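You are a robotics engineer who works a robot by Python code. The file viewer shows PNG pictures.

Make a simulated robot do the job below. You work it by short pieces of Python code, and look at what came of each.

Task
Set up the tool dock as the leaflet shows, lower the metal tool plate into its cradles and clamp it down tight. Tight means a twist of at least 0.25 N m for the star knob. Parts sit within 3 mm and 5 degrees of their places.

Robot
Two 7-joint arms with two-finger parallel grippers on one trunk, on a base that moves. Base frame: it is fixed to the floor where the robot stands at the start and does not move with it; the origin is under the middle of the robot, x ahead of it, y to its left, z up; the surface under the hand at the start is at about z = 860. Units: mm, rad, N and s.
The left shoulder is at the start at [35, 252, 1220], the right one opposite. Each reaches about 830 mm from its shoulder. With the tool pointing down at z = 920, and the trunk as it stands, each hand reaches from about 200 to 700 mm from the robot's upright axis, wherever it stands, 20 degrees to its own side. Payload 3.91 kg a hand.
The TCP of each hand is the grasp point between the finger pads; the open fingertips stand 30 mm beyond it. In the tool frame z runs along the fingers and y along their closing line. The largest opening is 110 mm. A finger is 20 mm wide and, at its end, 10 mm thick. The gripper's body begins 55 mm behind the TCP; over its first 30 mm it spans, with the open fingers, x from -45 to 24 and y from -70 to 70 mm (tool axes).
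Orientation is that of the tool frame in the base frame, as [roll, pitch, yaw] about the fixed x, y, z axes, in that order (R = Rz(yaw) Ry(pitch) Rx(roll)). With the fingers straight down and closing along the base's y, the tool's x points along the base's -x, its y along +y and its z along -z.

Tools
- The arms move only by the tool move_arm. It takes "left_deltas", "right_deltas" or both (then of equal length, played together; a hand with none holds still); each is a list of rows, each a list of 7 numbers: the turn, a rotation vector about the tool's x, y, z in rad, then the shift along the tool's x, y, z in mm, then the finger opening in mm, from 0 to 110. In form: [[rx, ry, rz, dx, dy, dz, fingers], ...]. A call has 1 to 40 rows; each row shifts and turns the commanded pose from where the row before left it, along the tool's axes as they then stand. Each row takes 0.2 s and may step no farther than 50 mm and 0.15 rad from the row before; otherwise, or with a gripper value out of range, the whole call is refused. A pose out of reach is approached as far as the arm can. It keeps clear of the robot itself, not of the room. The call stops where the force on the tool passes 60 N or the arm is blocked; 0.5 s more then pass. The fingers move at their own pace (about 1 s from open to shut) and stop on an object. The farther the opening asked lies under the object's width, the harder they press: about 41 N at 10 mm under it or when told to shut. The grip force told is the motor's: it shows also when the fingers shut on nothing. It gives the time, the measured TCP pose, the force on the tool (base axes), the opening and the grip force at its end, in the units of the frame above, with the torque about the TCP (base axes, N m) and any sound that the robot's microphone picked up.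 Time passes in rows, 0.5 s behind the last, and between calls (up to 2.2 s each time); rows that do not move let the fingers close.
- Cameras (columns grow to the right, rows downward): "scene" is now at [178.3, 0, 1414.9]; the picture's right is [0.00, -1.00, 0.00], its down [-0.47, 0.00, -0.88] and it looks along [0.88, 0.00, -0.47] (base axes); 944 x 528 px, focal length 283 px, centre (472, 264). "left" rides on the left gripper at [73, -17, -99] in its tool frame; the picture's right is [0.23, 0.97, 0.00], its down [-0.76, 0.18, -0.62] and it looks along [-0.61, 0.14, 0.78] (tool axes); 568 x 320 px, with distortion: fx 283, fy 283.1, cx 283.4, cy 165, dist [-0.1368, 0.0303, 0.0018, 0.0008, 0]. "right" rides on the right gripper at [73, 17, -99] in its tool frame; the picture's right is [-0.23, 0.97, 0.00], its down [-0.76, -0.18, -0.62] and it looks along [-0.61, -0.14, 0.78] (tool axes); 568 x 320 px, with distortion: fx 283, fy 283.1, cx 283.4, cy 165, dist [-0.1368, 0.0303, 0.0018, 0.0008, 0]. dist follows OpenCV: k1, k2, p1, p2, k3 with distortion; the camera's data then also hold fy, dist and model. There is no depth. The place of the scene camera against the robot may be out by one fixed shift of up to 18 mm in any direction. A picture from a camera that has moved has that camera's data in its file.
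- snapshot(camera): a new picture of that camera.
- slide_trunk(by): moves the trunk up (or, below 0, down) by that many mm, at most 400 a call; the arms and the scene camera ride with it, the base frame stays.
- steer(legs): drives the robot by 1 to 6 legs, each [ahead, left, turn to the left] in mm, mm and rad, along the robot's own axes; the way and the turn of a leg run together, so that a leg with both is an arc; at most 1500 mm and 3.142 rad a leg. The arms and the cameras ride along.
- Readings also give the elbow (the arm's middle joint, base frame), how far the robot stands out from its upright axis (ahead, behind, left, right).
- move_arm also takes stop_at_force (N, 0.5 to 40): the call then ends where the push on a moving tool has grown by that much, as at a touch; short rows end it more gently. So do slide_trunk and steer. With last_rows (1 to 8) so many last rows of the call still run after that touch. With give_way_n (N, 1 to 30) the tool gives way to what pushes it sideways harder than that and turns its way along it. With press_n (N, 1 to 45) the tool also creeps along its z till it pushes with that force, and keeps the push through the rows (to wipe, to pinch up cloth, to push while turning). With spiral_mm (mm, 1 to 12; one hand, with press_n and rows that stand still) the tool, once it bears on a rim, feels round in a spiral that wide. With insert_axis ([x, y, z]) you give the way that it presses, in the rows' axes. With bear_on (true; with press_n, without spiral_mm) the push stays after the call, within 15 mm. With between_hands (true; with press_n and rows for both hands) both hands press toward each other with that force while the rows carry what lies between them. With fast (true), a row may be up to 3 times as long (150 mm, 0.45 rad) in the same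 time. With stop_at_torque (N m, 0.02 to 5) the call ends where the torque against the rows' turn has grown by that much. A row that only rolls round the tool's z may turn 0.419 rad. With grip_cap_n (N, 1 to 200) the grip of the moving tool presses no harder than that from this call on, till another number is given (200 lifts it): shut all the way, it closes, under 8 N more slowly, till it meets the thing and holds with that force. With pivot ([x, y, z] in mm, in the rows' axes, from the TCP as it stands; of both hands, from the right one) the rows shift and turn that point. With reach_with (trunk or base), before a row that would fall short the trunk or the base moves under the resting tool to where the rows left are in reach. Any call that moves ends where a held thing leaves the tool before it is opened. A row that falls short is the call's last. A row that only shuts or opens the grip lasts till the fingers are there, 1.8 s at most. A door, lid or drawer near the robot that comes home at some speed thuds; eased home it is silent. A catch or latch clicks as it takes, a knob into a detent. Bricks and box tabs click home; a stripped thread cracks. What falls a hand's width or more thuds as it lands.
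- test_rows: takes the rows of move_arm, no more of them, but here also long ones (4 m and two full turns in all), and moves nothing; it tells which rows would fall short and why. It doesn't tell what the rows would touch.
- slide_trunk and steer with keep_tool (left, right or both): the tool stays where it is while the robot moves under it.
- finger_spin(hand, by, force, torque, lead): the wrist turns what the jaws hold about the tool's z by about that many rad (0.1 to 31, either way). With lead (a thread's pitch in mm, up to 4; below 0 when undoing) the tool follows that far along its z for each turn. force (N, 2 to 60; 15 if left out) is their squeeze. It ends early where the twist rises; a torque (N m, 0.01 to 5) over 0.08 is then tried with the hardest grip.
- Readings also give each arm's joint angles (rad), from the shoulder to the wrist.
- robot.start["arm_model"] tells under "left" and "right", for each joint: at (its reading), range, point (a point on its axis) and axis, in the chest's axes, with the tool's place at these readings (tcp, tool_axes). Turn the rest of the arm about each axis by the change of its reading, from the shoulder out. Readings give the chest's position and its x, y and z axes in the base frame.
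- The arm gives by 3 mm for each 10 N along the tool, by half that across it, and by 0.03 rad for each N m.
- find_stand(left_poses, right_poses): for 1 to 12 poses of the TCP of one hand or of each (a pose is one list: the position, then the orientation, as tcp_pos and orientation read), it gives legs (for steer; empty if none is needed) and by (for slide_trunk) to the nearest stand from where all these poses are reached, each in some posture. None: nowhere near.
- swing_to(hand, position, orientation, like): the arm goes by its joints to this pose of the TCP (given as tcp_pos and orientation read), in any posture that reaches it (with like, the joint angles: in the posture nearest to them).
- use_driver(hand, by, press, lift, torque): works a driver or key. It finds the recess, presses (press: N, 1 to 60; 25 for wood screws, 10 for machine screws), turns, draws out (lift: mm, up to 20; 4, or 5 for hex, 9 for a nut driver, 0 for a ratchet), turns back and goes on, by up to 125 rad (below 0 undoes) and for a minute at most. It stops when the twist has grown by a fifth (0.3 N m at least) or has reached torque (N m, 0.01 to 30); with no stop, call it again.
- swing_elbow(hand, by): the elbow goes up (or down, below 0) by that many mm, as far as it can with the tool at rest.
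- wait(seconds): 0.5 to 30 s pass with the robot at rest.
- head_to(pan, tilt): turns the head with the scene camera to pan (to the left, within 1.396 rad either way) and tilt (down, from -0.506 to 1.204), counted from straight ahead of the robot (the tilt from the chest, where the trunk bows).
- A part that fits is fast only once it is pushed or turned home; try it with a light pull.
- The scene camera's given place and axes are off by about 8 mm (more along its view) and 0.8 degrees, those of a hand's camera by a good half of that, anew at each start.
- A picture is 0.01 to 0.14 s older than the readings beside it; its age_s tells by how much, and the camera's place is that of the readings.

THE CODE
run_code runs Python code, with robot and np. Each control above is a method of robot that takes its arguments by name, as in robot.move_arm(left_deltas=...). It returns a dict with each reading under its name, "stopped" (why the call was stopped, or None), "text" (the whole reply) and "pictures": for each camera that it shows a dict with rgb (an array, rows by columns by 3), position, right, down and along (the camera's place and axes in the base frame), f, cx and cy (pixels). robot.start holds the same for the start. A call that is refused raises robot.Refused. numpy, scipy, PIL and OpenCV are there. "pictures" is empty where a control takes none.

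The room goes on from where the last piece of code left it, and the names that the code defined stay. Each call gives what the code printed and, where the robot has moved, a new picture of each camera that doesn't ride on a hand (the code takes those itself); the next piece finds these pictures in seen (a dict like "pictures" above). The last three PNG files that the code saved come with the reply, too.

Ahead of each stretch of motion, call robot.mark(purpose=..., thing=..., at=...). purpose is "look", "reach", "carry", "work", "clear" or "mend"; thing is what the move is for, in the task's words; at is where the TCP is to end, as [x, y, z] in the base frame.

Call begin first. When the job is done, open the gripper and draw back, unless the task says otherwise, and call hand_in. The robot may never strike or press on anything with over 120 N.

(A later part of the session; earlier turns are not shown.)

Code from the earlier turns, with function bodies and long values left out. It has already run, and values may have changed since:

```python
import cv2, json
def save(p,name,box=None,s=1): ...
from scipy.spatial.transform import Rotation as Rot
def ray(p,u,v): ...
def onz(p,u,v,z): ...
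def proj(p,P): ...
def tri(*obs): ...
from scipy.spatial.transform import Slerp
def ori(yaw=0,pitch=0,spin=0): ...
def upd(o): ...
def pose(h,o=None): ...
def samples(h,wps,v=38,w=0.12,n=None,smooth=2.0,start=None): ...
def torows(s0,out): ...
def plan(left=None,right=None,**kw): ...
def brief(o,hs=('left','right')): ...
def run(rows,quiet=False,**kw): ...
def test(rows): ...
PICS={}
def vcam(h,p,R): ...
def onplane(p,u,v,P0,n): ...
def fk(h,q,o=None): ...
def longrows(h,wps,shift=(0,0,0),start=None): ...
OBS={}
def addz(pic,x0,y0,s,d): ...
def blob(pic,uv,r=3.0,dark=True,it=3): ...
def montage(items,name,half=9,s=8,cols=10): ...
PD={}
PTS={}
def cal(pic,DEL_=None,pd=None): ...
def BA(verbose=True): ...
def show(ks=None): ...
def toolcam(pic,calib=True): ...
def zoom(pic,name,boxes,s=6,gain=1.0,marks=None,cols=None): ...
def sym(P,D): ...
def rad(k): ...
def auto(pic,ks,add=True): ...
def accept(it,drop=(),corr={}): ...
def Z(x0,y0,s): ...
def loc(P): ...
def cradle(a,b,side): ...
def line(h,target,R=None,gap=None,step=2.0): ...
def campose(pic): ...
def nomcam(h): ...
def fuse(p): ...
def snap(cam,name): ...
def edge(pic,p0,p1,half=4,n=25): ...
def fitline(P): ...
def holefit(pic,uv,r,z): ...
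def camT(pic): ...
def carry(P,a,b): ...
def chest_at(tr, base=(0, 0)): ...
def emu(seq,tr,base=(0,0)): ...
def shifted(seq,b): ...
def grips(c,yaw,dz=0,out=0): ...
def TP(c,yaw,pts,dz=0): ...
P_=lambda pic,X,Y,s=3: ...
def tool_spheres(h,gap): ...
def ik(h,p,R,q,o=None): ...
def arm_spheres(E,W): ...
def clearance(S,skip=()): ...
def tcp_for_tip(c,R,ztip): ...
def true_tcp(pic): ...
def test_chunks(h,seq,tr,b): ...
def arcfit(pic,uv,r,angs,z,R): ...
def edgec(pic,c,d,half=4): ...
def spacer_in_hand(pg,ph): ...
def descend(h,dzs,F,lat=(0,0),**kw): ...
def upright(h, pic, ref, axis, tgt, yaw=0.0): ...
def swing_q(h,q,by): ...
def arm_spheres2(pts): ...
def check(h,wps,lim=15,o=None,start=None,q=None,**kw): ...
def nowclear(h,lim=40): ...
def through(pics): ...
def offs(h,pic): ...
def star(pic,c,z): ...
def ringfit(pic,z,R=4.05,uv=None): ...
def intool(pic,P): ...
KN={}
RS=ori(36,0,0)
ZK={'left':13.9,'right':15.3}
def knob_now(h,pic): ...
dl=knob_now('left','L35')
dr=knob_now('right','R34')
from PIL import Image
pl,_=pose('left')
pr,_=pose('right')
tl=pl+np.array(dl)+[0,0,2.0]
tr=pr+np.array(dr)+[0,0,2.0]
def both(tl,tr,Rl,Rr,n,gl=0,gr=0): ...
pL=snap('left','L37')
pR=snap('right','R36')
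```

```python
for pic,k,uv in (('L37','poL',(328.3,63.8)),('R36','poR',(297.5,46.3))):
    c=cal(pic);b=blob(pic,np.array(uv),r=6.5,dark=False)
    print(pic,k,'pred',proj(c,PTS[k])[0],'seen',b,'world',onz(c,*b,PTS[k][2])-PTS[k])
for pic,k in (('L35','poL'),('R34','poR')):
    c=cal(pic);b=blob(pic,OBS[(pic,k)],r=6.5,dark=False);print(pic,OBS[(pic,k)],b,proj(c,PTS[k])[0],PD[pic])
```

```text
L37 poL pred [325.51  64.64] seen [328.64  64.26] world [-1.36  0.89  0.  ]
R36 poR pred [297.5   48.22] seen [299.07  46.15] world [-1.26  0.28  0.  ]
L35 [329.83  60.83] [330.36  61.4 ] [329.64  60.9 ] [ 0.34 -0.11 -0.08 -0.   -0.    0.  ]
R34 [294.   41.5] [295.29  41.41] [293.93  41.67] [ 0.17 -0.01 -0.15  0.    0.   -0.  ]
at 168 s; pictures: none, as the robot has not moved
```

```python
def addobs(pic,ref,ks,r=7):
    # track known points from a nearby earlier picture by template matching
    import cv2
    g0=np.asarray(PICS[ref]['rgb'],np.float32).mean(2);g1=np.asarray(PICS[pic]['rgb'],np.float32).mean(2)
    for k in ks:
        uv0=np.array(OBS[(ref,k)],float);uv1=proj(cal(pic),PTS[k])[0];S=5
        def patch(g,uv,R):
            M=np.array([[1/S,0,uv[0]-R],[0,1/S,uv[1]-R]],float);n=int(2*R*S+1)
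            return cv2.warpAffine(g,M,(n,n),flags=cv2.INTER_CUBIC|cv2.WARP_INVERSE_MAP,borderMode=cv2.BORDER_REPLICATE)
        m=cv2.matchTemplate(patch(g1,uv1,r+6),patch(g0,uv0,r),cv2.TM_CCOEFF_NORMED);j,i=np.unravel_index(m.argmax(),m.shape)
        uv=uv1+np.array([i,j])/S-6;print(pic,k,uv1.round(1),uv.round(1),round(float(m.max()),3))
        if m.max()>0.8: OBS[(pic,k)]=uv
addobs('L37','L35',['poL','nLn','sFL']);addobs('R36','R34',['poR','nRn','sFL','poL'])
from scipy.optimize import least_squares
def fitpic(pic,sp=1.2,sr=0.004):
    ob=[(k,uv) for (a,k),uv in OBS.items() if a==pic]
    def res(x): return np.concatenate([((proj(cal(pic,None,x),np.array([PTS[k] for k,_ in ob]))-np.array([uv for _,uv in ob]))/0.35).ravel(),x/[sp,sp,sp,sr,sr,sr]])
    s=least_squares(res,np.zeros(6),x_scale=[1,1,1,.003,.003,.003]);PD[pic]=s.x;print(pic,'pd',s.x[:3],s.x[3:].round(4).tolist(),'res',s.fun[:-6].round(1))
fitpic('L37');fitpic('R36')
dl=knob_now('left','L37');dr=knob_now('right','R36')
```

```text
L37 poL [325.5  64.6] [328.1  63.6] 0.994
L37 nLn [312.5 174.8] [314.5 174.4] 0.869
L37 sFL [393.  107.5] [394.8 107.1] 0.989
R36 poR [297.5  48.2] [297.5  46.2] 0.991
R36 nRn [149.5  83.2] [148.1  82.2] 0.99
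R36 sFL [543.  134.6] [543.6 134.2] 0.894
R36 poL [523.  159.4] [524.  158.6] 0.992
L37 pd [ 1.12 -0.26  0.1 ] [-0.0015, -0.0009, -0.0014] res [-0.   0.2 -0.4 -0.1  0.2 -0.2]
R36 pd [ 1.2   0.37 -0.78] [0.0012, 0.0011, 0.0007] res [-0.3  0.3  0.4 -0.3 -0.1 -0.4  0.1  0.3]
left bore [243.64 153.57 983.91] r 4.14 in tool [ 0.28 -0.14 13.9 ] hub to stud [ 0.33 -0.2  -2.78] tool z [0.0012, -0.0069, -1.0]
right bore [244.73 -22.73 984.04] r 4.19 in tool [-0.18  0.14 15.3 ] hub to stud [-0.56  0.39 -2.77] tool z [-0.0076, -0.0005, -1.0]
at 168 s; pictures: none, as the robot has not moved
```

```python
pl,Rl=pose('left');pr,Rr=pose('right')
robot.mark(purpose='carry',thing='star knobs',at=[244.2,153.2,993.0])
dz=[1,2,2.7,3.4,4.1,4.8,5.5,6.2,7,8,9]
rows={'left_deltas':torows((pl,Rl),[(pl+[dl[0],dl[1],-d],Rl,0) for d in dz]),
      'right_deltas':torows((pr,Rr),[(pr+[dr[0],dr[1],-d],Rr,0) for d in dz])}
o=run(rows,stop_at_force=3.5)
print(o['text'][:400])
pL=snap('left','L38'); pR=snap('right','R37')
zoom('L38','zl.png',[(240,30,370,170)],s=6); zoom('R37','zr.png',[(210,10,340,170)],s=6)
addobs('L38','L37',['poL','nLn','sFL']);addobs('R37','R36',['poR','nRn','sFL','poL'])
fitpic('L38');fitpic('R37')
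dl=knob_now('left','L38');dr=knob_now('right','R37')
```

```text
t 171.0 stopped: None
left [243.5, 153.7, 988.3] [-3.136, -0.002, -2.515] F [-0.1, 0.0, -0.8] T [0.0, -0.01, -0.01] gap 35.1 gf 41.1 
   q [2.166, 0.475, -1.716, 2.185, -1.477, 1.422, -0.826] elbow [249.6, 459.4, 1219.7]
right [242.2, -22.2, 990.6] [-3.14, 0.0, -2.512] F [-0.1, 0.3, -0.5] T [0.02, -0.02, 0.02] gap 34.9 gf 41.4 
   q [2.149, 0.59, -1.698, 2.25, -1.489, 1.459, -2.121] elbow [234.5, -329.9, 1210.3]
  > left joints allow a turn about the tool's z of: [2.094, -3.84]
  > right joints allow a turn about the tool's z of: [5.585, -0.873]
  > stops so far: 1
time_s: 171.0
left_tcp_pos: [243.5, 153.7, 988.3]
left_orientation: [-3.136, -0.002, -2.515]
left_ft_force: [-0.1, 0.0, -0.8]
left_torque: [0.0, -0.01, -0.01]
left_finger_gap: 35.1
left_gripper_force: 41.1
left_joint angles: [2.166, 0.475, -1.716, 2.185, -1.477, 1.422, -0.826]
left_elbow: [249.6, 459.4, 1219.7]
right_tcp_pos: [242.2, -22.2, 990.6]
right_orientation: [-3.14, 0.0, -2.512]
right_ft_f
L38 poL [331.5  71.8] [332.1  70.4] 0.994
L38 nLn [315.7 183. ] [316.1 182.6] 0.975
L38 sFL [398.7 113.2] [399.1 112.6] 0.975
R37 poR [295.8  53.7] [297.8  53.5] 0.98
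R37 nRn [142.1  88.4] [142.1  88.8] 0.984
R37 sFL [549.6 139.4] [551. 140.] 0.914
R37 poL [530.8 168. ] [532.8 168.6] 0.989
L38 pd [ 0.69  0.44 -0.07] [-0.0004, 0.0006, -0.0001] res [-0.   0.3 -0.2 -0.3  0.2 -0.1]
R37 pd [ 0.93 -0.67 -1.03] [0.0004, 0.0019, 0.0006] res [-0.5  0.4  0.4 -0.5 -0.2 -0.3  0.3  0.2]
left bore [244.19 152.93 974.01] r 4.15 in tool [ 0.28 -0.15 13.9 ] hub to stud [-0.19  0.42  7.13] tool z [0.0003, -0.0063, -1.0]
right bore [243.86 -22.74 973.91] r 4.19 in tool [-0.18  0.16 15.3 ] hub to stud [0.11 0.39 7.36] tool z [-0.0001, -0.0003, -1.0]
at 171 s; pictures: scene, zl.png, zr.png
```

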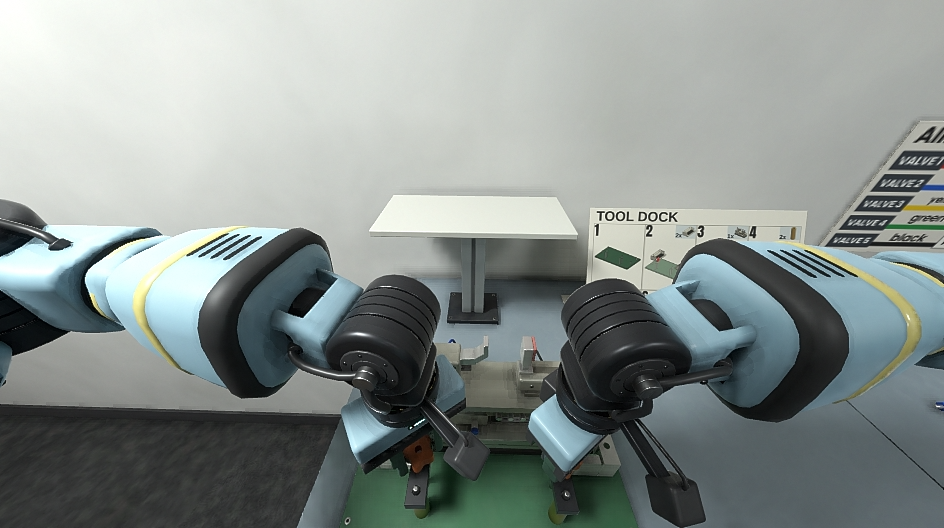

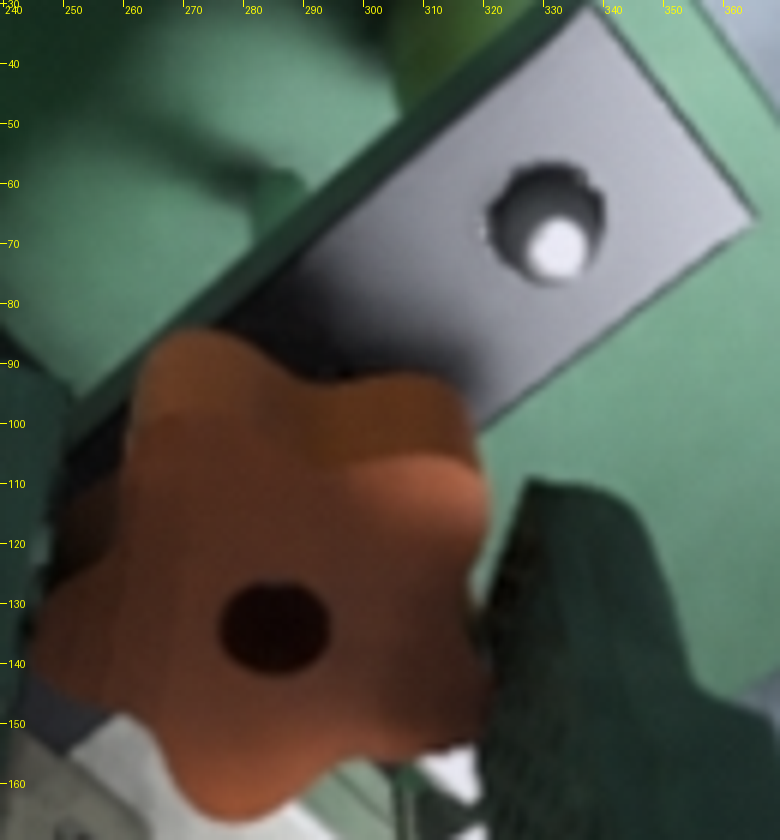

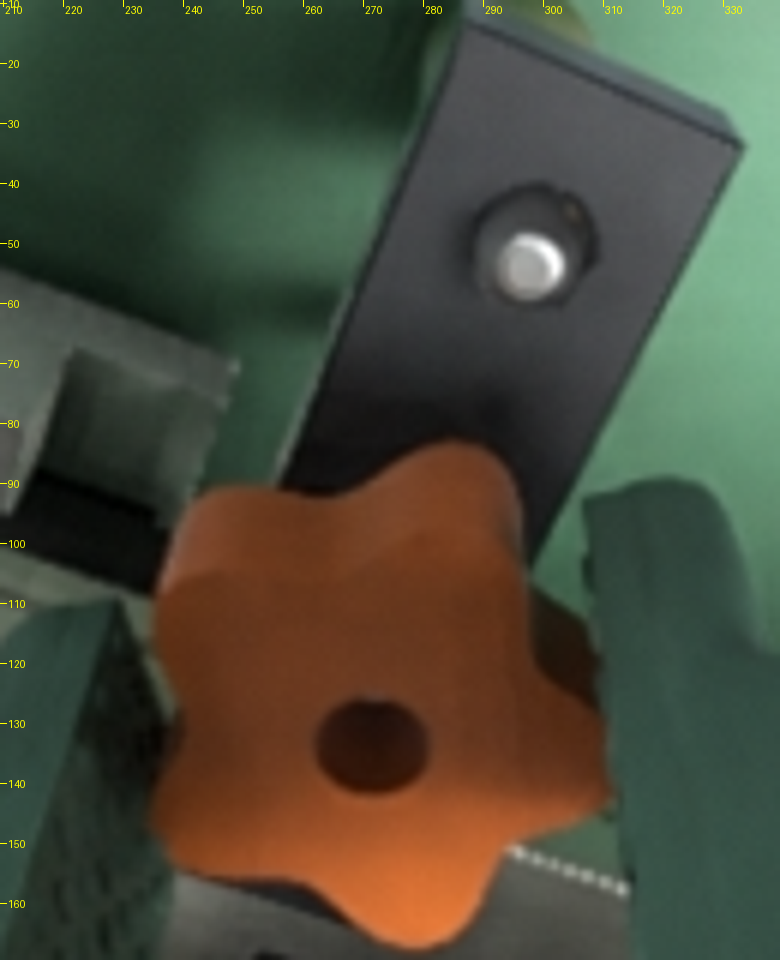

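```python
pl,Rl=pose('left');pr,Rr=pose('right')
robot.mark(purpose='carry',thing='star knobs',at=[244.2,153.2,985.0])
dz=np.arange(0.6,7.3,0.6)
rows={'left_deltas':torows((pl,Rl),[(pl+[0,0.2,-d],Rl,0) for d in dz]),
      'right_deltas':torows((pr,Rr),[(pr+[0,0.2,-d],Rr,0) for d in dz])}
o=run(rows,stop_at_force=3.5)
def look(nl,nr,rl,rr):
    snap('left',nl);snap('right',nr)
    addobs(nl,rl,[k for k in ['poL','nLn','sFL'] if (rl,k) in OBS]);addobs(nr,rr,[k for k in ['poR','nRn','sFL','poL'] if (rr,k) in OBS])
    fitpic(nl);fitpic(nr)
    return knob_now('left',nl),knob_now('right',nr)
dl,dr=look('L39','R38','L38','R37')
zoom('L39','zl.png',[(240,30,370,170)],s=5); zoom('R38','zr.png',[(210,10,340,170)],s=5)
```

```text
t 172.5 stopped: stopped in row 5 (right hand): the force on the tool changed by as much as was asked; the commanded pose now lies on the row's line, as far along as the tool got
left [243.6, 153.4, 985.8] [-3.138, -0.002, -2.515] F [1.3, 0.6, 1.2] T [0.04, 0.05, 0.03] gap 35.1 gf 41.6 
   q [2.162, 0.473, -1.717, 2.185, -1.48, 1.422, -0.824] elbow [251.2, 458.1, 1217.5]
right [242.7, -23.6, 987.6] [-3.139, 0.005, -2.513] F [3.2, 0.1, 0.2] T [-0.01, -0.09, -0.03] gap 34.9 gf 41.0 
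   q [2.145, 0.59, -1.702, 2.251, -1.499, 1.456, -2.119] elbow [236.0, -327.2, 1210.2]
  > left joints allow a turn about the tool's z of: [2.094, -3.84]
  > right joints allow a turn about the tool's z of: [5.061, -0.873]
  > stops so far: 1
  > stopped in row 5 (right hand): the force on the tool changed by as much as was asked; the commanded pose now lies on the row's line, as far along as the tool got
L39 poL [332.1  72.6] [331.9  71.6] 0.993
L39 nLn [315.8 184.3] [316.  184.1] 0.972
L39 sFL [399.4 114. ] [399.2 113.6] 0.995
R38 poR [297.4  55.7] [298.4  53.7] 0.986
R38 nRn [141.7  90.3] [140.7  89.1] 0.996
R38 sFL [552.3 140.4] [553.3 140.6] 0.944
R38 poL [534.1 170.2] [535.7 169.8] 0.989
L39 pd [0.35 0.46 0.18] [-0.0005, 0.0017, -0.0011] res [ 0.1  0.3 -0.5 -0.3  0.4 -0.1]
R38 pd [ 1.44  0.04 -0.81] [0.0003, 0.0014, 0.002] res [-0.4  0.2  0.5 -0.3 -0.2 -0.7  0.2  0.6]
left bore [244.   153.08 972.25] r 4.14 in tool [ 0.3  -0.24 13.9 ] hub to stud [0.02 0.26 8.88] tool z [-0.0006, -0.0061, -1.0]
right bore [244.48 -22.64 971.62] r 4.18 in tool [-0.2   0.16 15.3 ] hub to stud [-0.6   0.27  9.65] tool z [0.0032, 0.0006, -1.0]
at 173 s; pictures: scene, zl.png, zr.png
```

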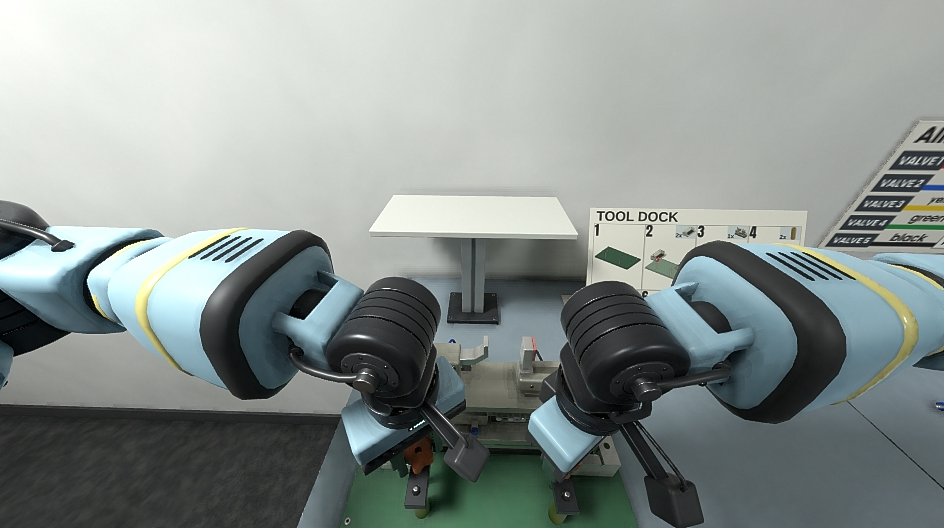

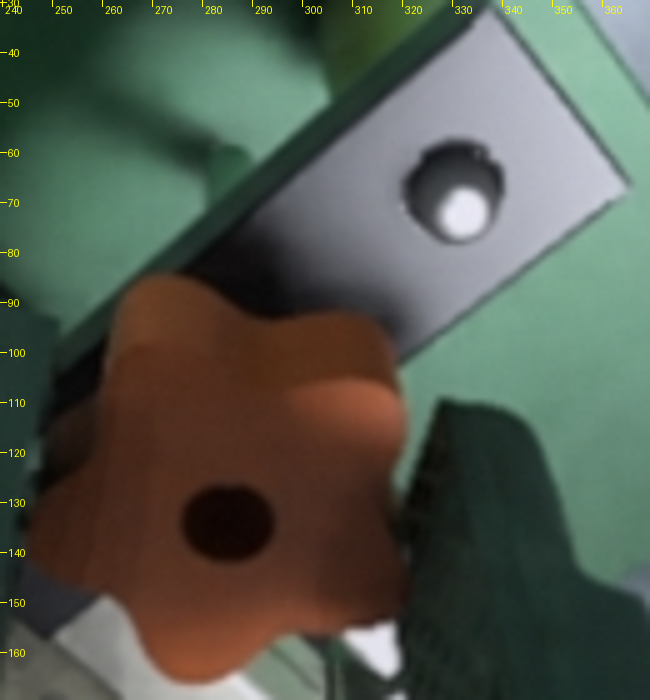

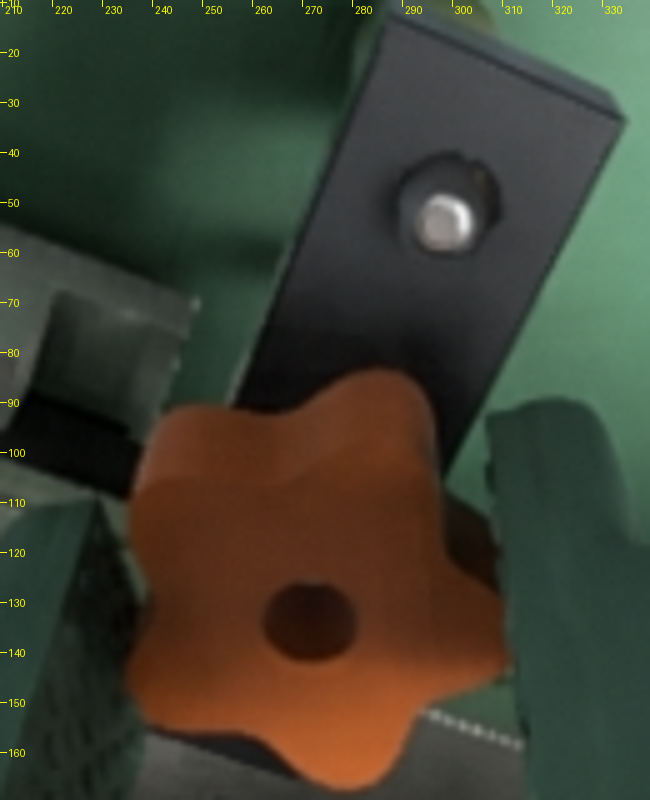

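```python
A=2*np.pi/15
turn=[[0,0,A,0,0,0.3,0]]*3
back=[[0,0,0,0,0,0,46]]+[[0,0,-A,0,0,0,46]]*3+[[0,0,0,0,0,0,32]]
try:
    r=robot.test_rows(left_deltas=turn+back,right_deltas=turn+back);print(r['text'][:900])
except robot.Refused as e: print('refused',e)
for h in ('left','right'):
    p,R=pose(h)
    for yaw in (36,18,0,-18,-36,-45):
        try: print(h,yaw,end=' ');check(h,[(p-[0,0,4],ori(yaw,0,0),46)])
        except Exception as e: print(e)
```

```text
every row is in reach
left 36 left 3 rows; end q [ 2.16  0.47 -1.73  2.18 -1.49  1.42 -0.82] elbow [ 251.  459. 1215.] err 0.0 {('rail', 'ang'): (14, 1), ('tip', 'blue'): (9, 3), ('tip', 'stL'): (6, 1), ('tip', 'poL'): (13, 2)}
left 18 left 5 rows; end q [ 2.15  0.47 -1.72  2.18 -1.49  1.43 -1.13] elbow [ 251.  459. 1213.] err 0.0 {('tip', 'stL'): (6, 2)}
left 0 left 8 rows; end q [ 2.14  0.47 -1.71  2.18 -1.5   1.44 -1.45] elbow [ 251.  460. 1211.] err 0.0 {('tip', 'stL'): (6, 3)}
left -18 left 10 rows; end q [ 2.13  0.47 -1.7   2.18 -1.5   1.44 -1.76] elbow [ 252.  460. 1209.] err 0.0 {('tip', 'stL'): (6, 4)}
left -36 left 13 rows; end q [ 2.12  0.47 -1.69  2.18 -1.5   1.45 -2.07] elbow [ 252.  460. 1206.] err 0.0 {('tip', 'stL'): (6, 5), ('tip', 'poL'): (14, 13)}
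left -45 left 14 rows; end q [ 2.12  0.47 -1.69  2.18 -1.5   1.45 -2.23] elbow [ 252.  460. 1205.] err 0.0 {('tip', 'stL'): (6, 4), ('tip', 'poL'): (11, 14)}
right 36 right 3 rows; end q [ 2.14  0.59 -1.71  2.25 -1.5   1.45 -2.12] elbow [ 237. -330. 1208.] err 0.0 {('tip', 'stR'): (7, 1), ('tip', 'poR'): (12, 2)}
right 18 right 5 rows; end q [ 2.15  0.59 -1.71  2.25 -1.5   1.45 -1.81] elbow [ 237. -330. 1210.] err 0.0 {('tip', 'stR'): (7, 2)}
right 0 right 8 rows; end q [ 2.15  0.59 -1.72  2.25 -1.5   1.44 -1.49] elbow [ 237. -330. 1211.] err 0.0 {('tip', 'stR'): (7, 3)}
right -18 right 10 rows; end q [ 2.16  0.59 -1.73  2.25 -1.49  1.43 -1.18] elbow [ 236. -330. 1213.] err 0.0 {('tip', 'stR'): (6, 4)}
right -36 right 13 rows; end q [ 2.17  0.59 -1.74  2.25 -1.49  1.43 -0.87] elbow [ 236. -329. 1215.] err 0.0 {('tip', 'stR'): (6, 5)}
right -45 right 14 rows; end q [ 2.17  0.59 -1.74  2.25 -1.49  1.42 -0.71] elbow [ 236. -329. 1216.] err 0.0 {('tip', 'stR'): (6, 5), ('tip', 'poR'): (13, 14)}
at 173 s; pictures: scene
```

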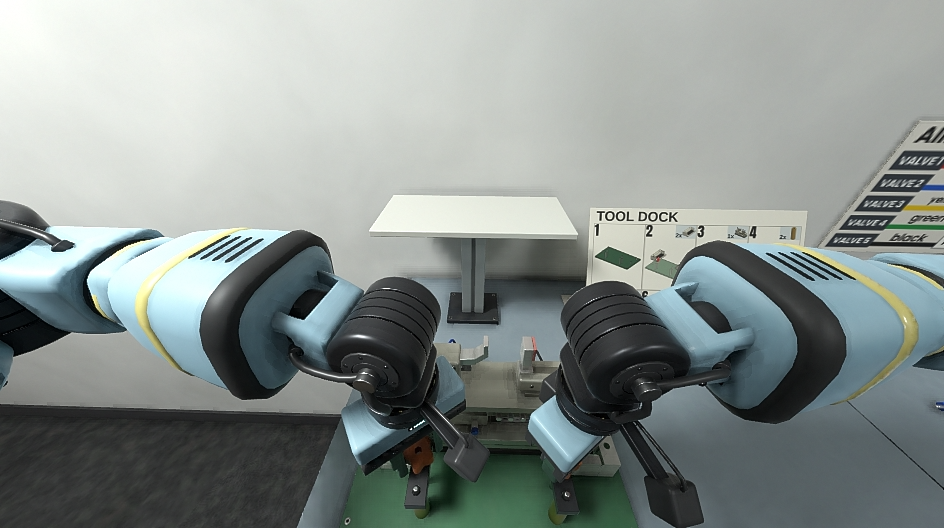

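```python
robot.mark(purpose='work',thing='star knobs',at=[244.2,153.2,982.0])
turn=[[0,0,A/2,0,0,0.15,0]]*6
try:
    o=run({'left_deltas':turn,'right_deltas':turn},stop_at_torque=0.15)
except robot.Refused as e: print('refused',e)
print([l for l in o['text'].split('\n') if 'sound' in l or 'heard' in l])
snap('left','L40');snap('right','R39')
im=np.hstack([PICS['L40']['rgb'],PICS['R39']['rgb']])
Image.fromarray(im).resize((im.shape[1]*3//2,im.shape[0]*3//2),Image.LANCZOS).save('both.png')
```

```text
t 174.1 stopped: None
left [243.7, 153.5, 985.5] [-3.142, 0.002, 2.518] F [2.6, 3.9, 3.4] T [-0.06, 0.06, 0.06] gap 35.1 gf 41.2 
   q [2.121, 0.476, -1.686, 2.185, -1.503, 1.456, -2.07] elbow [249.2, 459.3, 1210.4]
right [243.0, -21.7, 986.2] [-3.14, 0.007, 2.511] F [3.6, -1.0, 0.9] T [0.0, 0.04, 0.03] gap 34.9 gf 41.3 
   q [2.161, 0.583, -1.728, 2.246, -1.492, 1.436, -0.862] elbow [235.2, -329.8, 1215.7]
  > left joints allow a turn about the tool's z of: [0.873, -5.061]
  > right joints allow a turn about the tool's z of: [3.84, -2.094]
  > stops so far: 1
[]
at 174 s; pictures: scene, both.png
```

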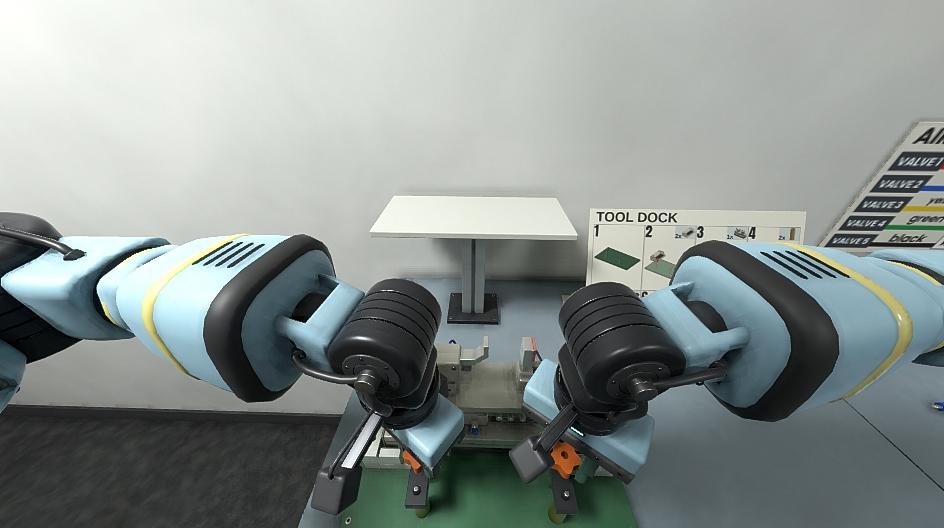

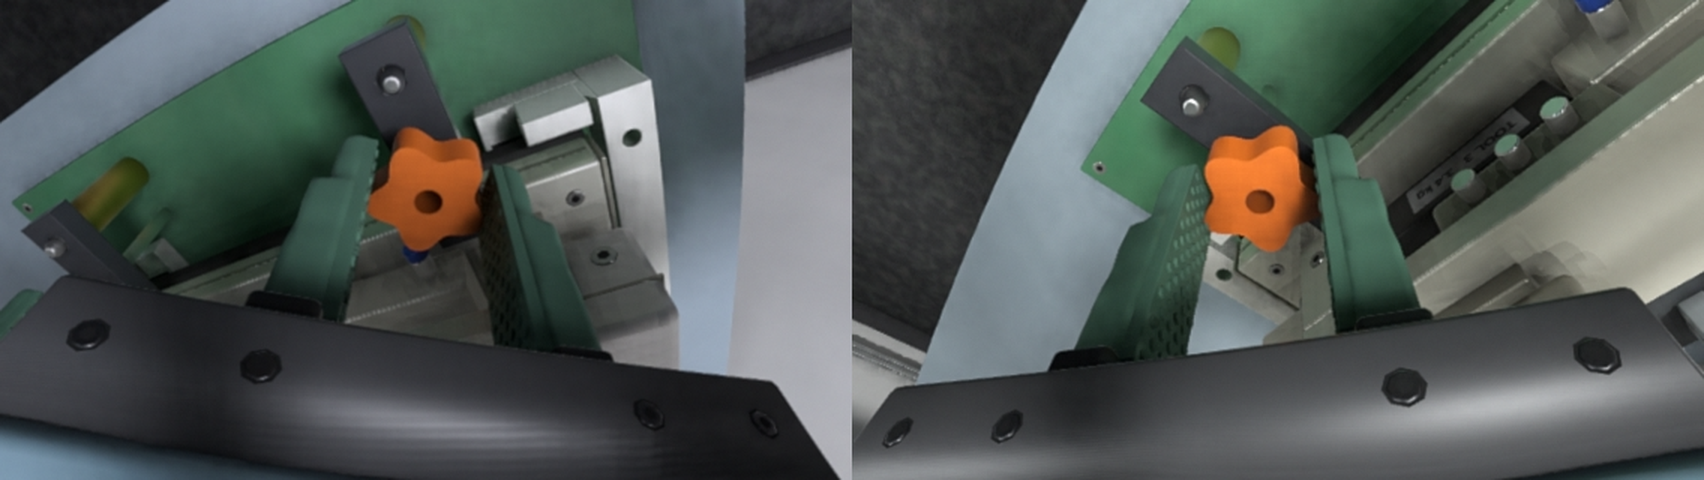

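```python
def stroke(h,lat=(0,0),lead=0.25,g=32.5,n=3,dz0=0.0,ang=3*A):
    R=ori(-36,0,0);s=R.T@np.array([lat[0],lat[1],-dz0])
    rows=[[0,0,0,0,0,0,46]]+[[0,0,-A,0,0,0,46]]*2
    s=ori(12,0,0).T@np.array([lat[0],lat[1],-dz0])
    rows+=[[0,0,-A,*map(float,s),46],[0,0,0,0,0,0,g]]+[[0,0,ang/n,0,0,lead/n,g]]*n
    return rows
NS=1
rows={'left_deltas':stroke('left',(0.3,0.35))+stroke('left'),'right_deltas':stroke('right',(0.5,-0.05))+stroke('right')}
o=run(rows,stop_at_torque=0.15);NS+=2
print([l for l in o['text'].split('\n') if 'sound' in l or 'heard' in l])
snap('left','L41');snap('right','R40')
im=np.hstack([PICS['L41']['rgb'],PICS['R40']['rgb']])
Image.fromarray(im).resize((im.shape[1]*3//2,im.shape[0]*3//2),Image.LANCZOS).save('both.png')
```

```text
t 179.8 stopped: None
left [242.9, 154.2, 983.0] [-3.138, 0.005, 2.513] F [0.1, -1.0, 0.3] T [0.0, 0.01, 0.01] gap 35.7 gf 13.4 
   q [2.105, 0.478, -1.679, 2.185, -1.511, 1.461, -2.075] elbow [249.5, 461.5, 1204.3]
right [243.3, -21.3, 985.8] [3.138, -0.001, 2.518] F [1.6, 3.2, -0.8] T [-0.02, 0.03, 0.02] gap 35.6 gf 11.7 
   q [2.152, 0.586, -1.724, 2.244, -1.494, 1.433, -0.871] elbow [235.7, -329.5, 1216.6]
  > left joints allow a turn about the tool's z of: [0.873, -5.061]
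  > right joints allow a turn about the tool's z of: [3.84, -2.094]
  > stops so far: 1
[]
at 180 s; pictures: scene, both.png
```

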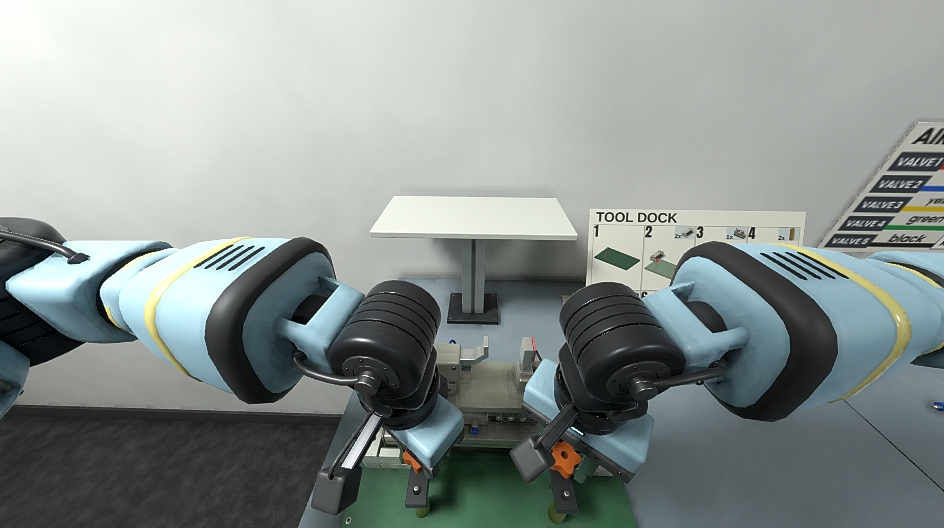

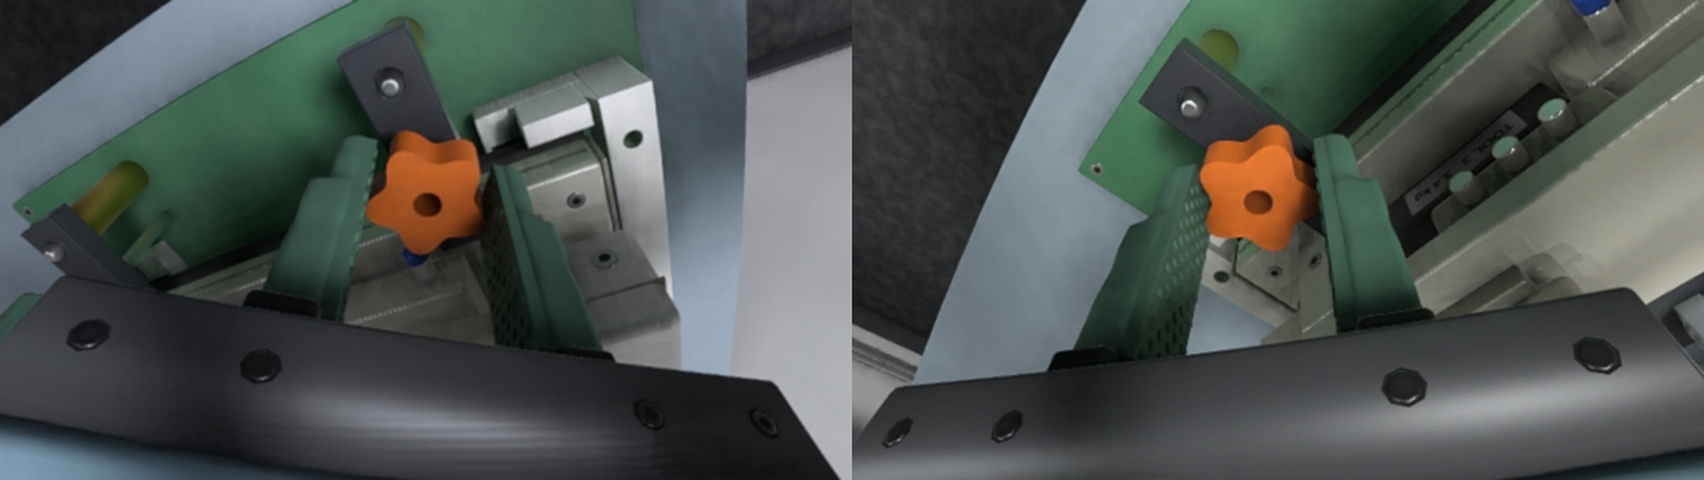

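```python
for pic,ks in (('L40',['poL','nLn','sFR','poR']),('R39',['poR','nRn','sFR'])):
    c=cal(pic)
    for k in ks:
        uv=proj(c,PTS[k])[0]
        b=blob(pic,uv,r=6.5 if k[:2]=='po' else (7 if k[0]=='n' else 2.5),dark=k[:2]!='po');print(pic,k,uv.round(1),b.round(1))
def zm(pic,ks,f):
    c=cal(pic);uv=[proj(c,PTS[k])[0] for k in ks]
    zoom(pic,f,[(int(u)-14,int(v)-14,int(u)+14,int(v)+14) for u,v in uv],s=12)
zm('L40',['poL','nLn','sFR','poR'],'zl.png');zm('R39',['poR','nRn','sFR'],'zr.png')
```

```text
L40 poL [260.5  57. ] [261.6  54. ]
L40 nLn [421.1  92. ] [421.   91.4]
L40 sFR [ 17.8 139.3] [ 18.  138.9]
L40 poR [ 33.3 168.7] [ 33. 167.]
R39 poR [224.7  73.7] [225.6  68.1]
R39 nRn [246.7 184.4] [247.7 182.7]
R39 sFR [163.7 113.8] [164.7 111.8]
at 180 s; pictures: zl.png, zr.png
```

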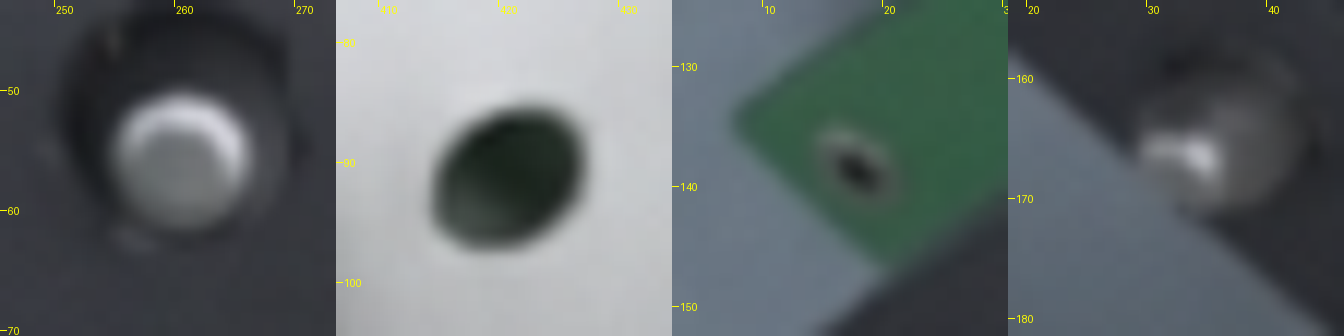

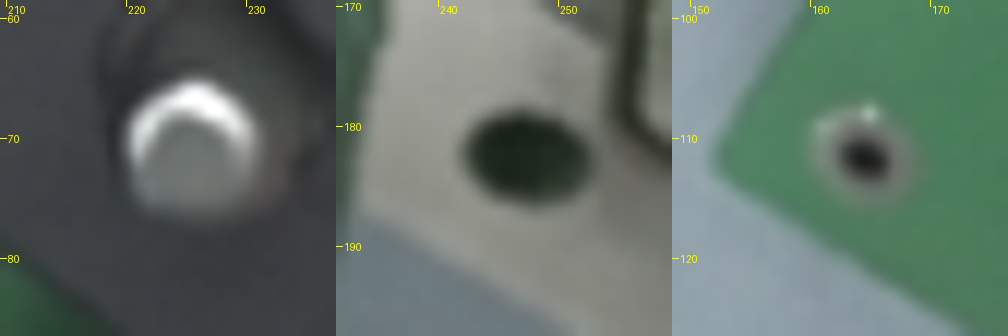

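```python
OBS[('L40','poL')]=np.array([260.6,57.0]);OBS[('L40','nLn')]=np.array([421.0,91.4]);OBS[('L40','sFR')]=np.array([18.0,138.7])
OBS[('R39','poR')]=np.array([225.3,72.2]);OBS[('R39','nRn')]=np.array([247.6,182.7]);OBS[('R39','sFR')]=np.array([164.7,111.8])
def knobstate(h,pic,ref=None):
    if ref: addobs(pic,ref,[k for (a,k) in list(OBS) if a==ref])
    fitpic(pic);st=PTS['stL' if h=='left' else 'stR'];c=cal(pic)
    z=true_tcp(pic)[0][2]-ZK[h];uv=blob(pic,KN[h]['uv'],r=11)
    C,r,uv=ringfit(pic,z,uv=uv)
    s=least_squares(lambda x:proj(c,[st[0],st[1],x[0]])[0]-uv,[z]);z=s.x[0]
    # lobe phase: orange coverage on a ring r=17.5 of the top face, far half only
    a=np.linspace(0,2*np.pi,180,endpoint=False);P=np.c_[st[0]+17.3*np.cos(a),st[1]+17.3*np.sin(a),np.full(180,z-1)]
    q=proj(c,P).astype(np.float32);px=cv2.remap(PICS[pic]['rgb'],q[:,0][None],q[:,1][None],cv2.INTER_LINEAR)[0].astype(float)
    org=(px[:,0]>1.5*px[:,2])&(px[:,0]>1.3*px[:,1]);pt,Rt=true_tcp(pic)
    at=np.arctan2((P-pt)@Rt[:,1],(P-pt)@Rt[:,0]);m=np.cos(at)<0.2
    ph=np.degrees(np.angle(((org[m]-org[m].mean())*np.exp(5j*at[m])).sum())/5)
    print(h,pic,'knob top z',round(z,2),'res px',s.fun.round(1),'tcp',pt,'below tcp',round(pt[2]-z,1),'lobe phase in tool',round(ph,1));return z,pt,ph
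import cv2
knobstate('left','L40');knobstate('right','R39');knobstate('left','L41','L40');knobstate('right','R40','R39')
knobstate('left','L39');knobstate('right','R38')
```

```text
L40 pd [-0.35  0.12  0.13] [-0.0012, -0.0027, 0.0001] res [ 0.  -0.6 -0.1  0.6  0.1  0.3]
left L40 knob top z 971.02 res px [0.4 0. ] tcp [243.65 153.4  985.88] below tcp 14.9 lobe phase in tool 33.5
R39 pd [0.12 0.16 0.37] [-0.006, -0.0005, -0.0008] res [ 0.5 -0.5 -0.6 -0.1 -0.1  0.9]
right R39 knob top z 971.49 res px [-0.2 -0. ] tcp [243.62 -22.05 987.11] below tcp 15.6 lobe phase in tool -32.7
L41 poL [258.8  60.1] [259.6  58.9] 0.993
L41 nLn [421.7  93.5] [421.9  92.3] 0.998
L41 sFR [ 17.8 142.6] [ 18.2 140.8] 0.986
L41 pd [-0.19 -0.24  0.5 ] [-0.0022, -0.0031, 0.0017] res [-0.1 -0.5 -0.   0.5  0.1  0.4]
left L41 knob top z 970.42 res px [0.4 0. ] tcp [243.42 153.78 984.23] below tcp 13.8 lobe phase in tool 30.2
R40 poR [224.6  73.9] [224.2  73.1] 0.992
R40 nRn [246. 185.] [246.  184.2] 0.994
R40 sFR [163.1 114.1] [163.3 112.9] 0.959
R40 pd [0.34 0.31 0.09] [-0.0036, 0.0001, 0.0002] res [ 0.3 -0.3 -0.2 -0.2 -0.2  0.7]
right R40 knob top z 970.83 res px [-0.2 -0. ] tcp [243.92 -21.62 986.49] below tcp 15.7 lobe phase in tool 30.2
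L39 pd [0.35 0.46 0.18] [-0.0005, 0.0017, -0.0011] res [ 0.1  0.3 -0.5 -0.3  0.4 -0.1]
left L39 knob top z 972.13 res px [0.1 0. ] tcp [244.11 153.53 986.15] below tcp 14.0 lobe phase in tool 34.7
R38 pd [ 1.44  0.04 -0.81] [0.0003, 0.0014, 0.002] res [-0.4  0.2  0.5 -0.3 -0.2 -0.7  0.2  0.6]
right R38 knob top z 972.23 res px [1.  0.1] tcp [244.36 -22.9  986.92] below tcp 14.7 lobe phase in tool -32.1
at 180 s; pictures: none, as the robot has not moved
```

```python
def stroke(deg,lat=(0,0),lead=0.28,g=32.5,n=4,dz0=0.0,fwd=None,yaw0=-36):
    a=np.radians(deg);f=a if fwd is None else np.radians(fwd)
    s=ori(yaw0+0.75*deg,0,0).T@np.array([lat[0],lat[1],-dz0])
    return [[0,0,0,0,0,0,46]]+[[0,0,-a/4,0,0,0,46]]*3+[[0,0,-a/4,*map(float,s),46],[0,0,0,0,0,0,g]]+[[0,0,f/n,0,0,lead/n,g]]*n
rows={'left_deltas':stroke(75,dz0=-0.5)+stroke(75)*3,'right_deltas':stroke(78,(0.2,0.2))+stroke(77)*3}
o=run(rows,stop_at_torque=0.15);NS+=4
print([l for l in o['text'].split('\n') if 'sound' in l or 'heard' in l])
def pair(nl,nr):
    snap('left',nl);snap('right',nr)
    im=np.hstack([PICS[nl]['rgb'],PICS[nr]['rgb']])
    Image.fromarray(im).resize((im.shape[1]*3//2,im.shape[0]*3//2),Image.LANCZOS).save('both.png')
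pair('L42','R41')
if o['stopped'] is None: knobstate('left','L42','L41');knobstate('right','R41','R40')
```

```text
t 191.9 stopped: None
left [243.9, 155.3, 982.4] [-3.141, 0.007, 2.517] F [1.7, 3.9, 0.2] T [-0.01, -0.11, 0.02] gap 35.0 gf 11.1 
   q [2.093, 0.482, -1.677, 2.187, -1.524, 1.464, -2.072] elbow [250.6, 464.0, 1202.3]
right [244.8, -23.0, 986.6] [-3.141, 0.004, 2.518] F [1.5, -0.6, 0.9] T [-0.03, -0.02, 0.04] gap 35.6 gf 11.2 
   q [2.131, 0.585, -1.716, 2.244, -1.511, 1.447, -0.866] elbow [236.9, -327.5, 1213.4]
  > left joints allow a turn about the tool's z of: [0.873, -5.061]
  > right joints allow a turn about the tool's z of: [3.84, -2.094]
  > stops so far: 1
[]
L42 poL [256.3  59.1] [257.7  58.3] 0.994
L42 nLn [420.6  93.2] [421.2  92.2] 0.998
L42 sFR [ 14.8 141.4] [ 15.6 139.8] 0.989
L42 pd [-0.43 -0.39  0.46] [-0.0023, -0.0032, 0.0013] res [-0.1 -0.6 -0.   0.6  0.1  0.4]
left L42 knob top z 969.53 res px [0.6 0. ] tcp [244.16 154.39 983.27] below tcp 13.7 lobe phase in tool 19.4
R41 poR [224.6  70.5] [222.6  73.3] 0.974
R41 nRn [246.3 182.9] [245.5 184.5] 0.993
R41 sFR [163.1 111.8] [162.5 113. ] 0.949
R41 pd [ 0.14  1.59 -0.68] [-0.0014, 0.0011, -0.0006] res [ 0.5 -0.4 -0.4 -0.3 -0.3  0.7]
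right R41 knob top z 970.38 res px [-0.8 -0.1] tcp [244.47 -21.41 985.61] below tcp 15.2 lobe phase in tool 30.1
at 192 s; pictures: scene, both.png
```

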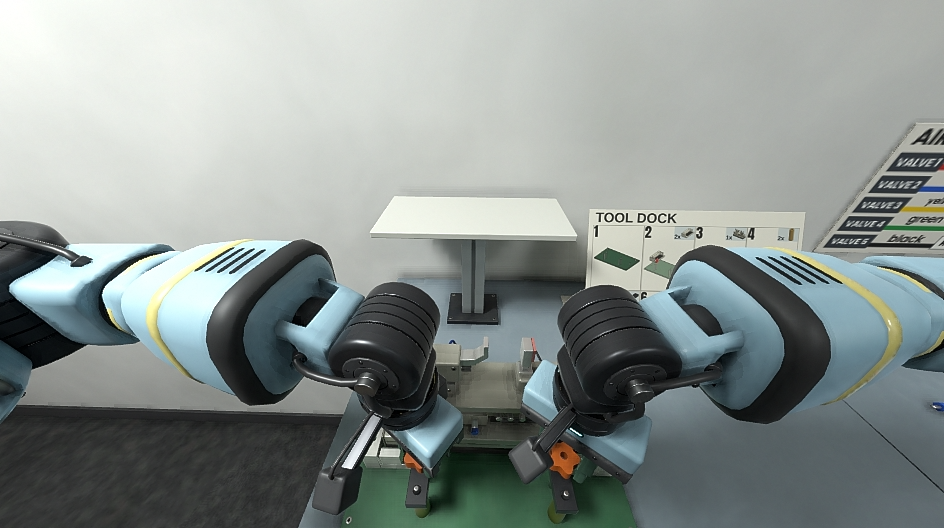

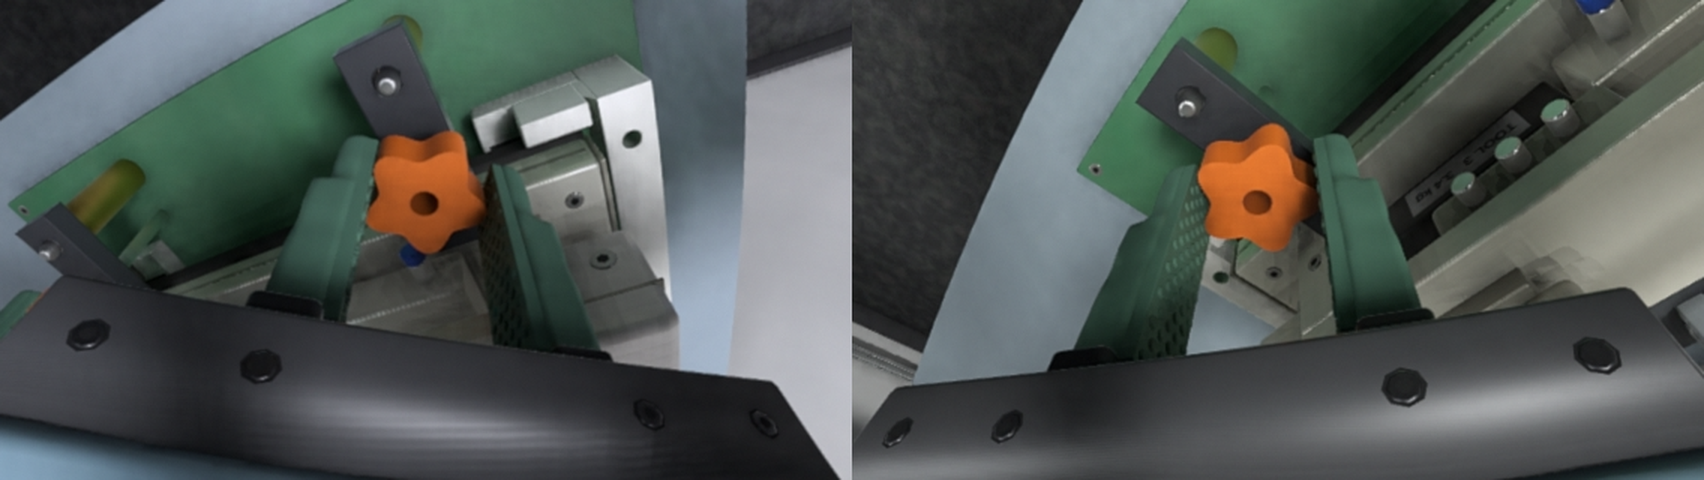

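```python
rows={'left_deltas':stroke(78,lead=0.25,dz0=-0.3)+stroke(78,lead=0.25)*3,'right_deltas':stroke(77,lead=0.25)*4}
o=run(rows,stop_at_torque=0.14)
print([l for l in o['text'].split('\n') if 'sound' in l or 'heard' in l])
pair('L43','R42')
if o['stopped'] is None: NS+=4;knobstate('left','L43','L42');knobstate('right','R42','R41')
```

```text
t 203.8 stopped: None
left [243.2, 155.0, 983.7] [-3.139, 0.003, 2.515] F [0.9, 3.6, -0.9] T [-0.04, 0.06, 0.07] gap 34.9 gf 12.5 
   q [2.114, 0.478, -1.693, 2.185, -1.51, 1.45, -2.077] elbow [248.3, 459.6, 1206.0]
right [243.0, -22.1, 983.3] [3.141, 0.0, 2.51] F [0.7, 2.8, -0.2] T [-0.01, 0.02, 0.08] gap 35.6 gf 12.6 
   q [2.14, 0.586, -1.719, 2.244, -1.504, 1.442, -0.862] elbow [236.2, -328.5, 1208.9]
  > left joints allow a turn about the tool's z of: [0.873, -5.061]
  > right joints allow a turn about the tool's z of: [3.84, -2.094]
  > stops so far: 1
[]
L43 poL [257.2  60.6] [258.2  60.4] 0.993
L43 nLn [420.5  94.2] [422.7  94. ] 0.997
L43 sFR [ 16.6 142.8] [ 16.4 142. ] 0.992
L43 pd [-0.01 -0.39 -1.32] [-0.0033, -0.0022, 0.0006] res [ 0.2 -0.7 -0.5  0.5  0.2  0.4]
left L43 knob top z 968.7 res px [0.5 0. ] tcp [243.65 154.21 982.08] below tcp 13.4 lobe phase in tool 12.8
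R42 poR [224.1  75.2] [222.7  76.4] 0.984
R42 nRn [246.7 186.8] [246.3 187. ] 0.985
R42 sFR [163.  115.5] [163.  115.5] 0.946
R42 pd [ 0.28  1.3  -0.03] [-0.0033, 0.0007, -0.0009] res [ 0.6 -0.4 -0.3 -0.1 -0.4  0.7]
right R42 knob top z 969.23 res px [-0.6 -0.1] tcp [243.79 -21.09 983.93] below tcp 14.7 lobe phase in tool 28.9
at 204 s; pictures: scene, both.png
```

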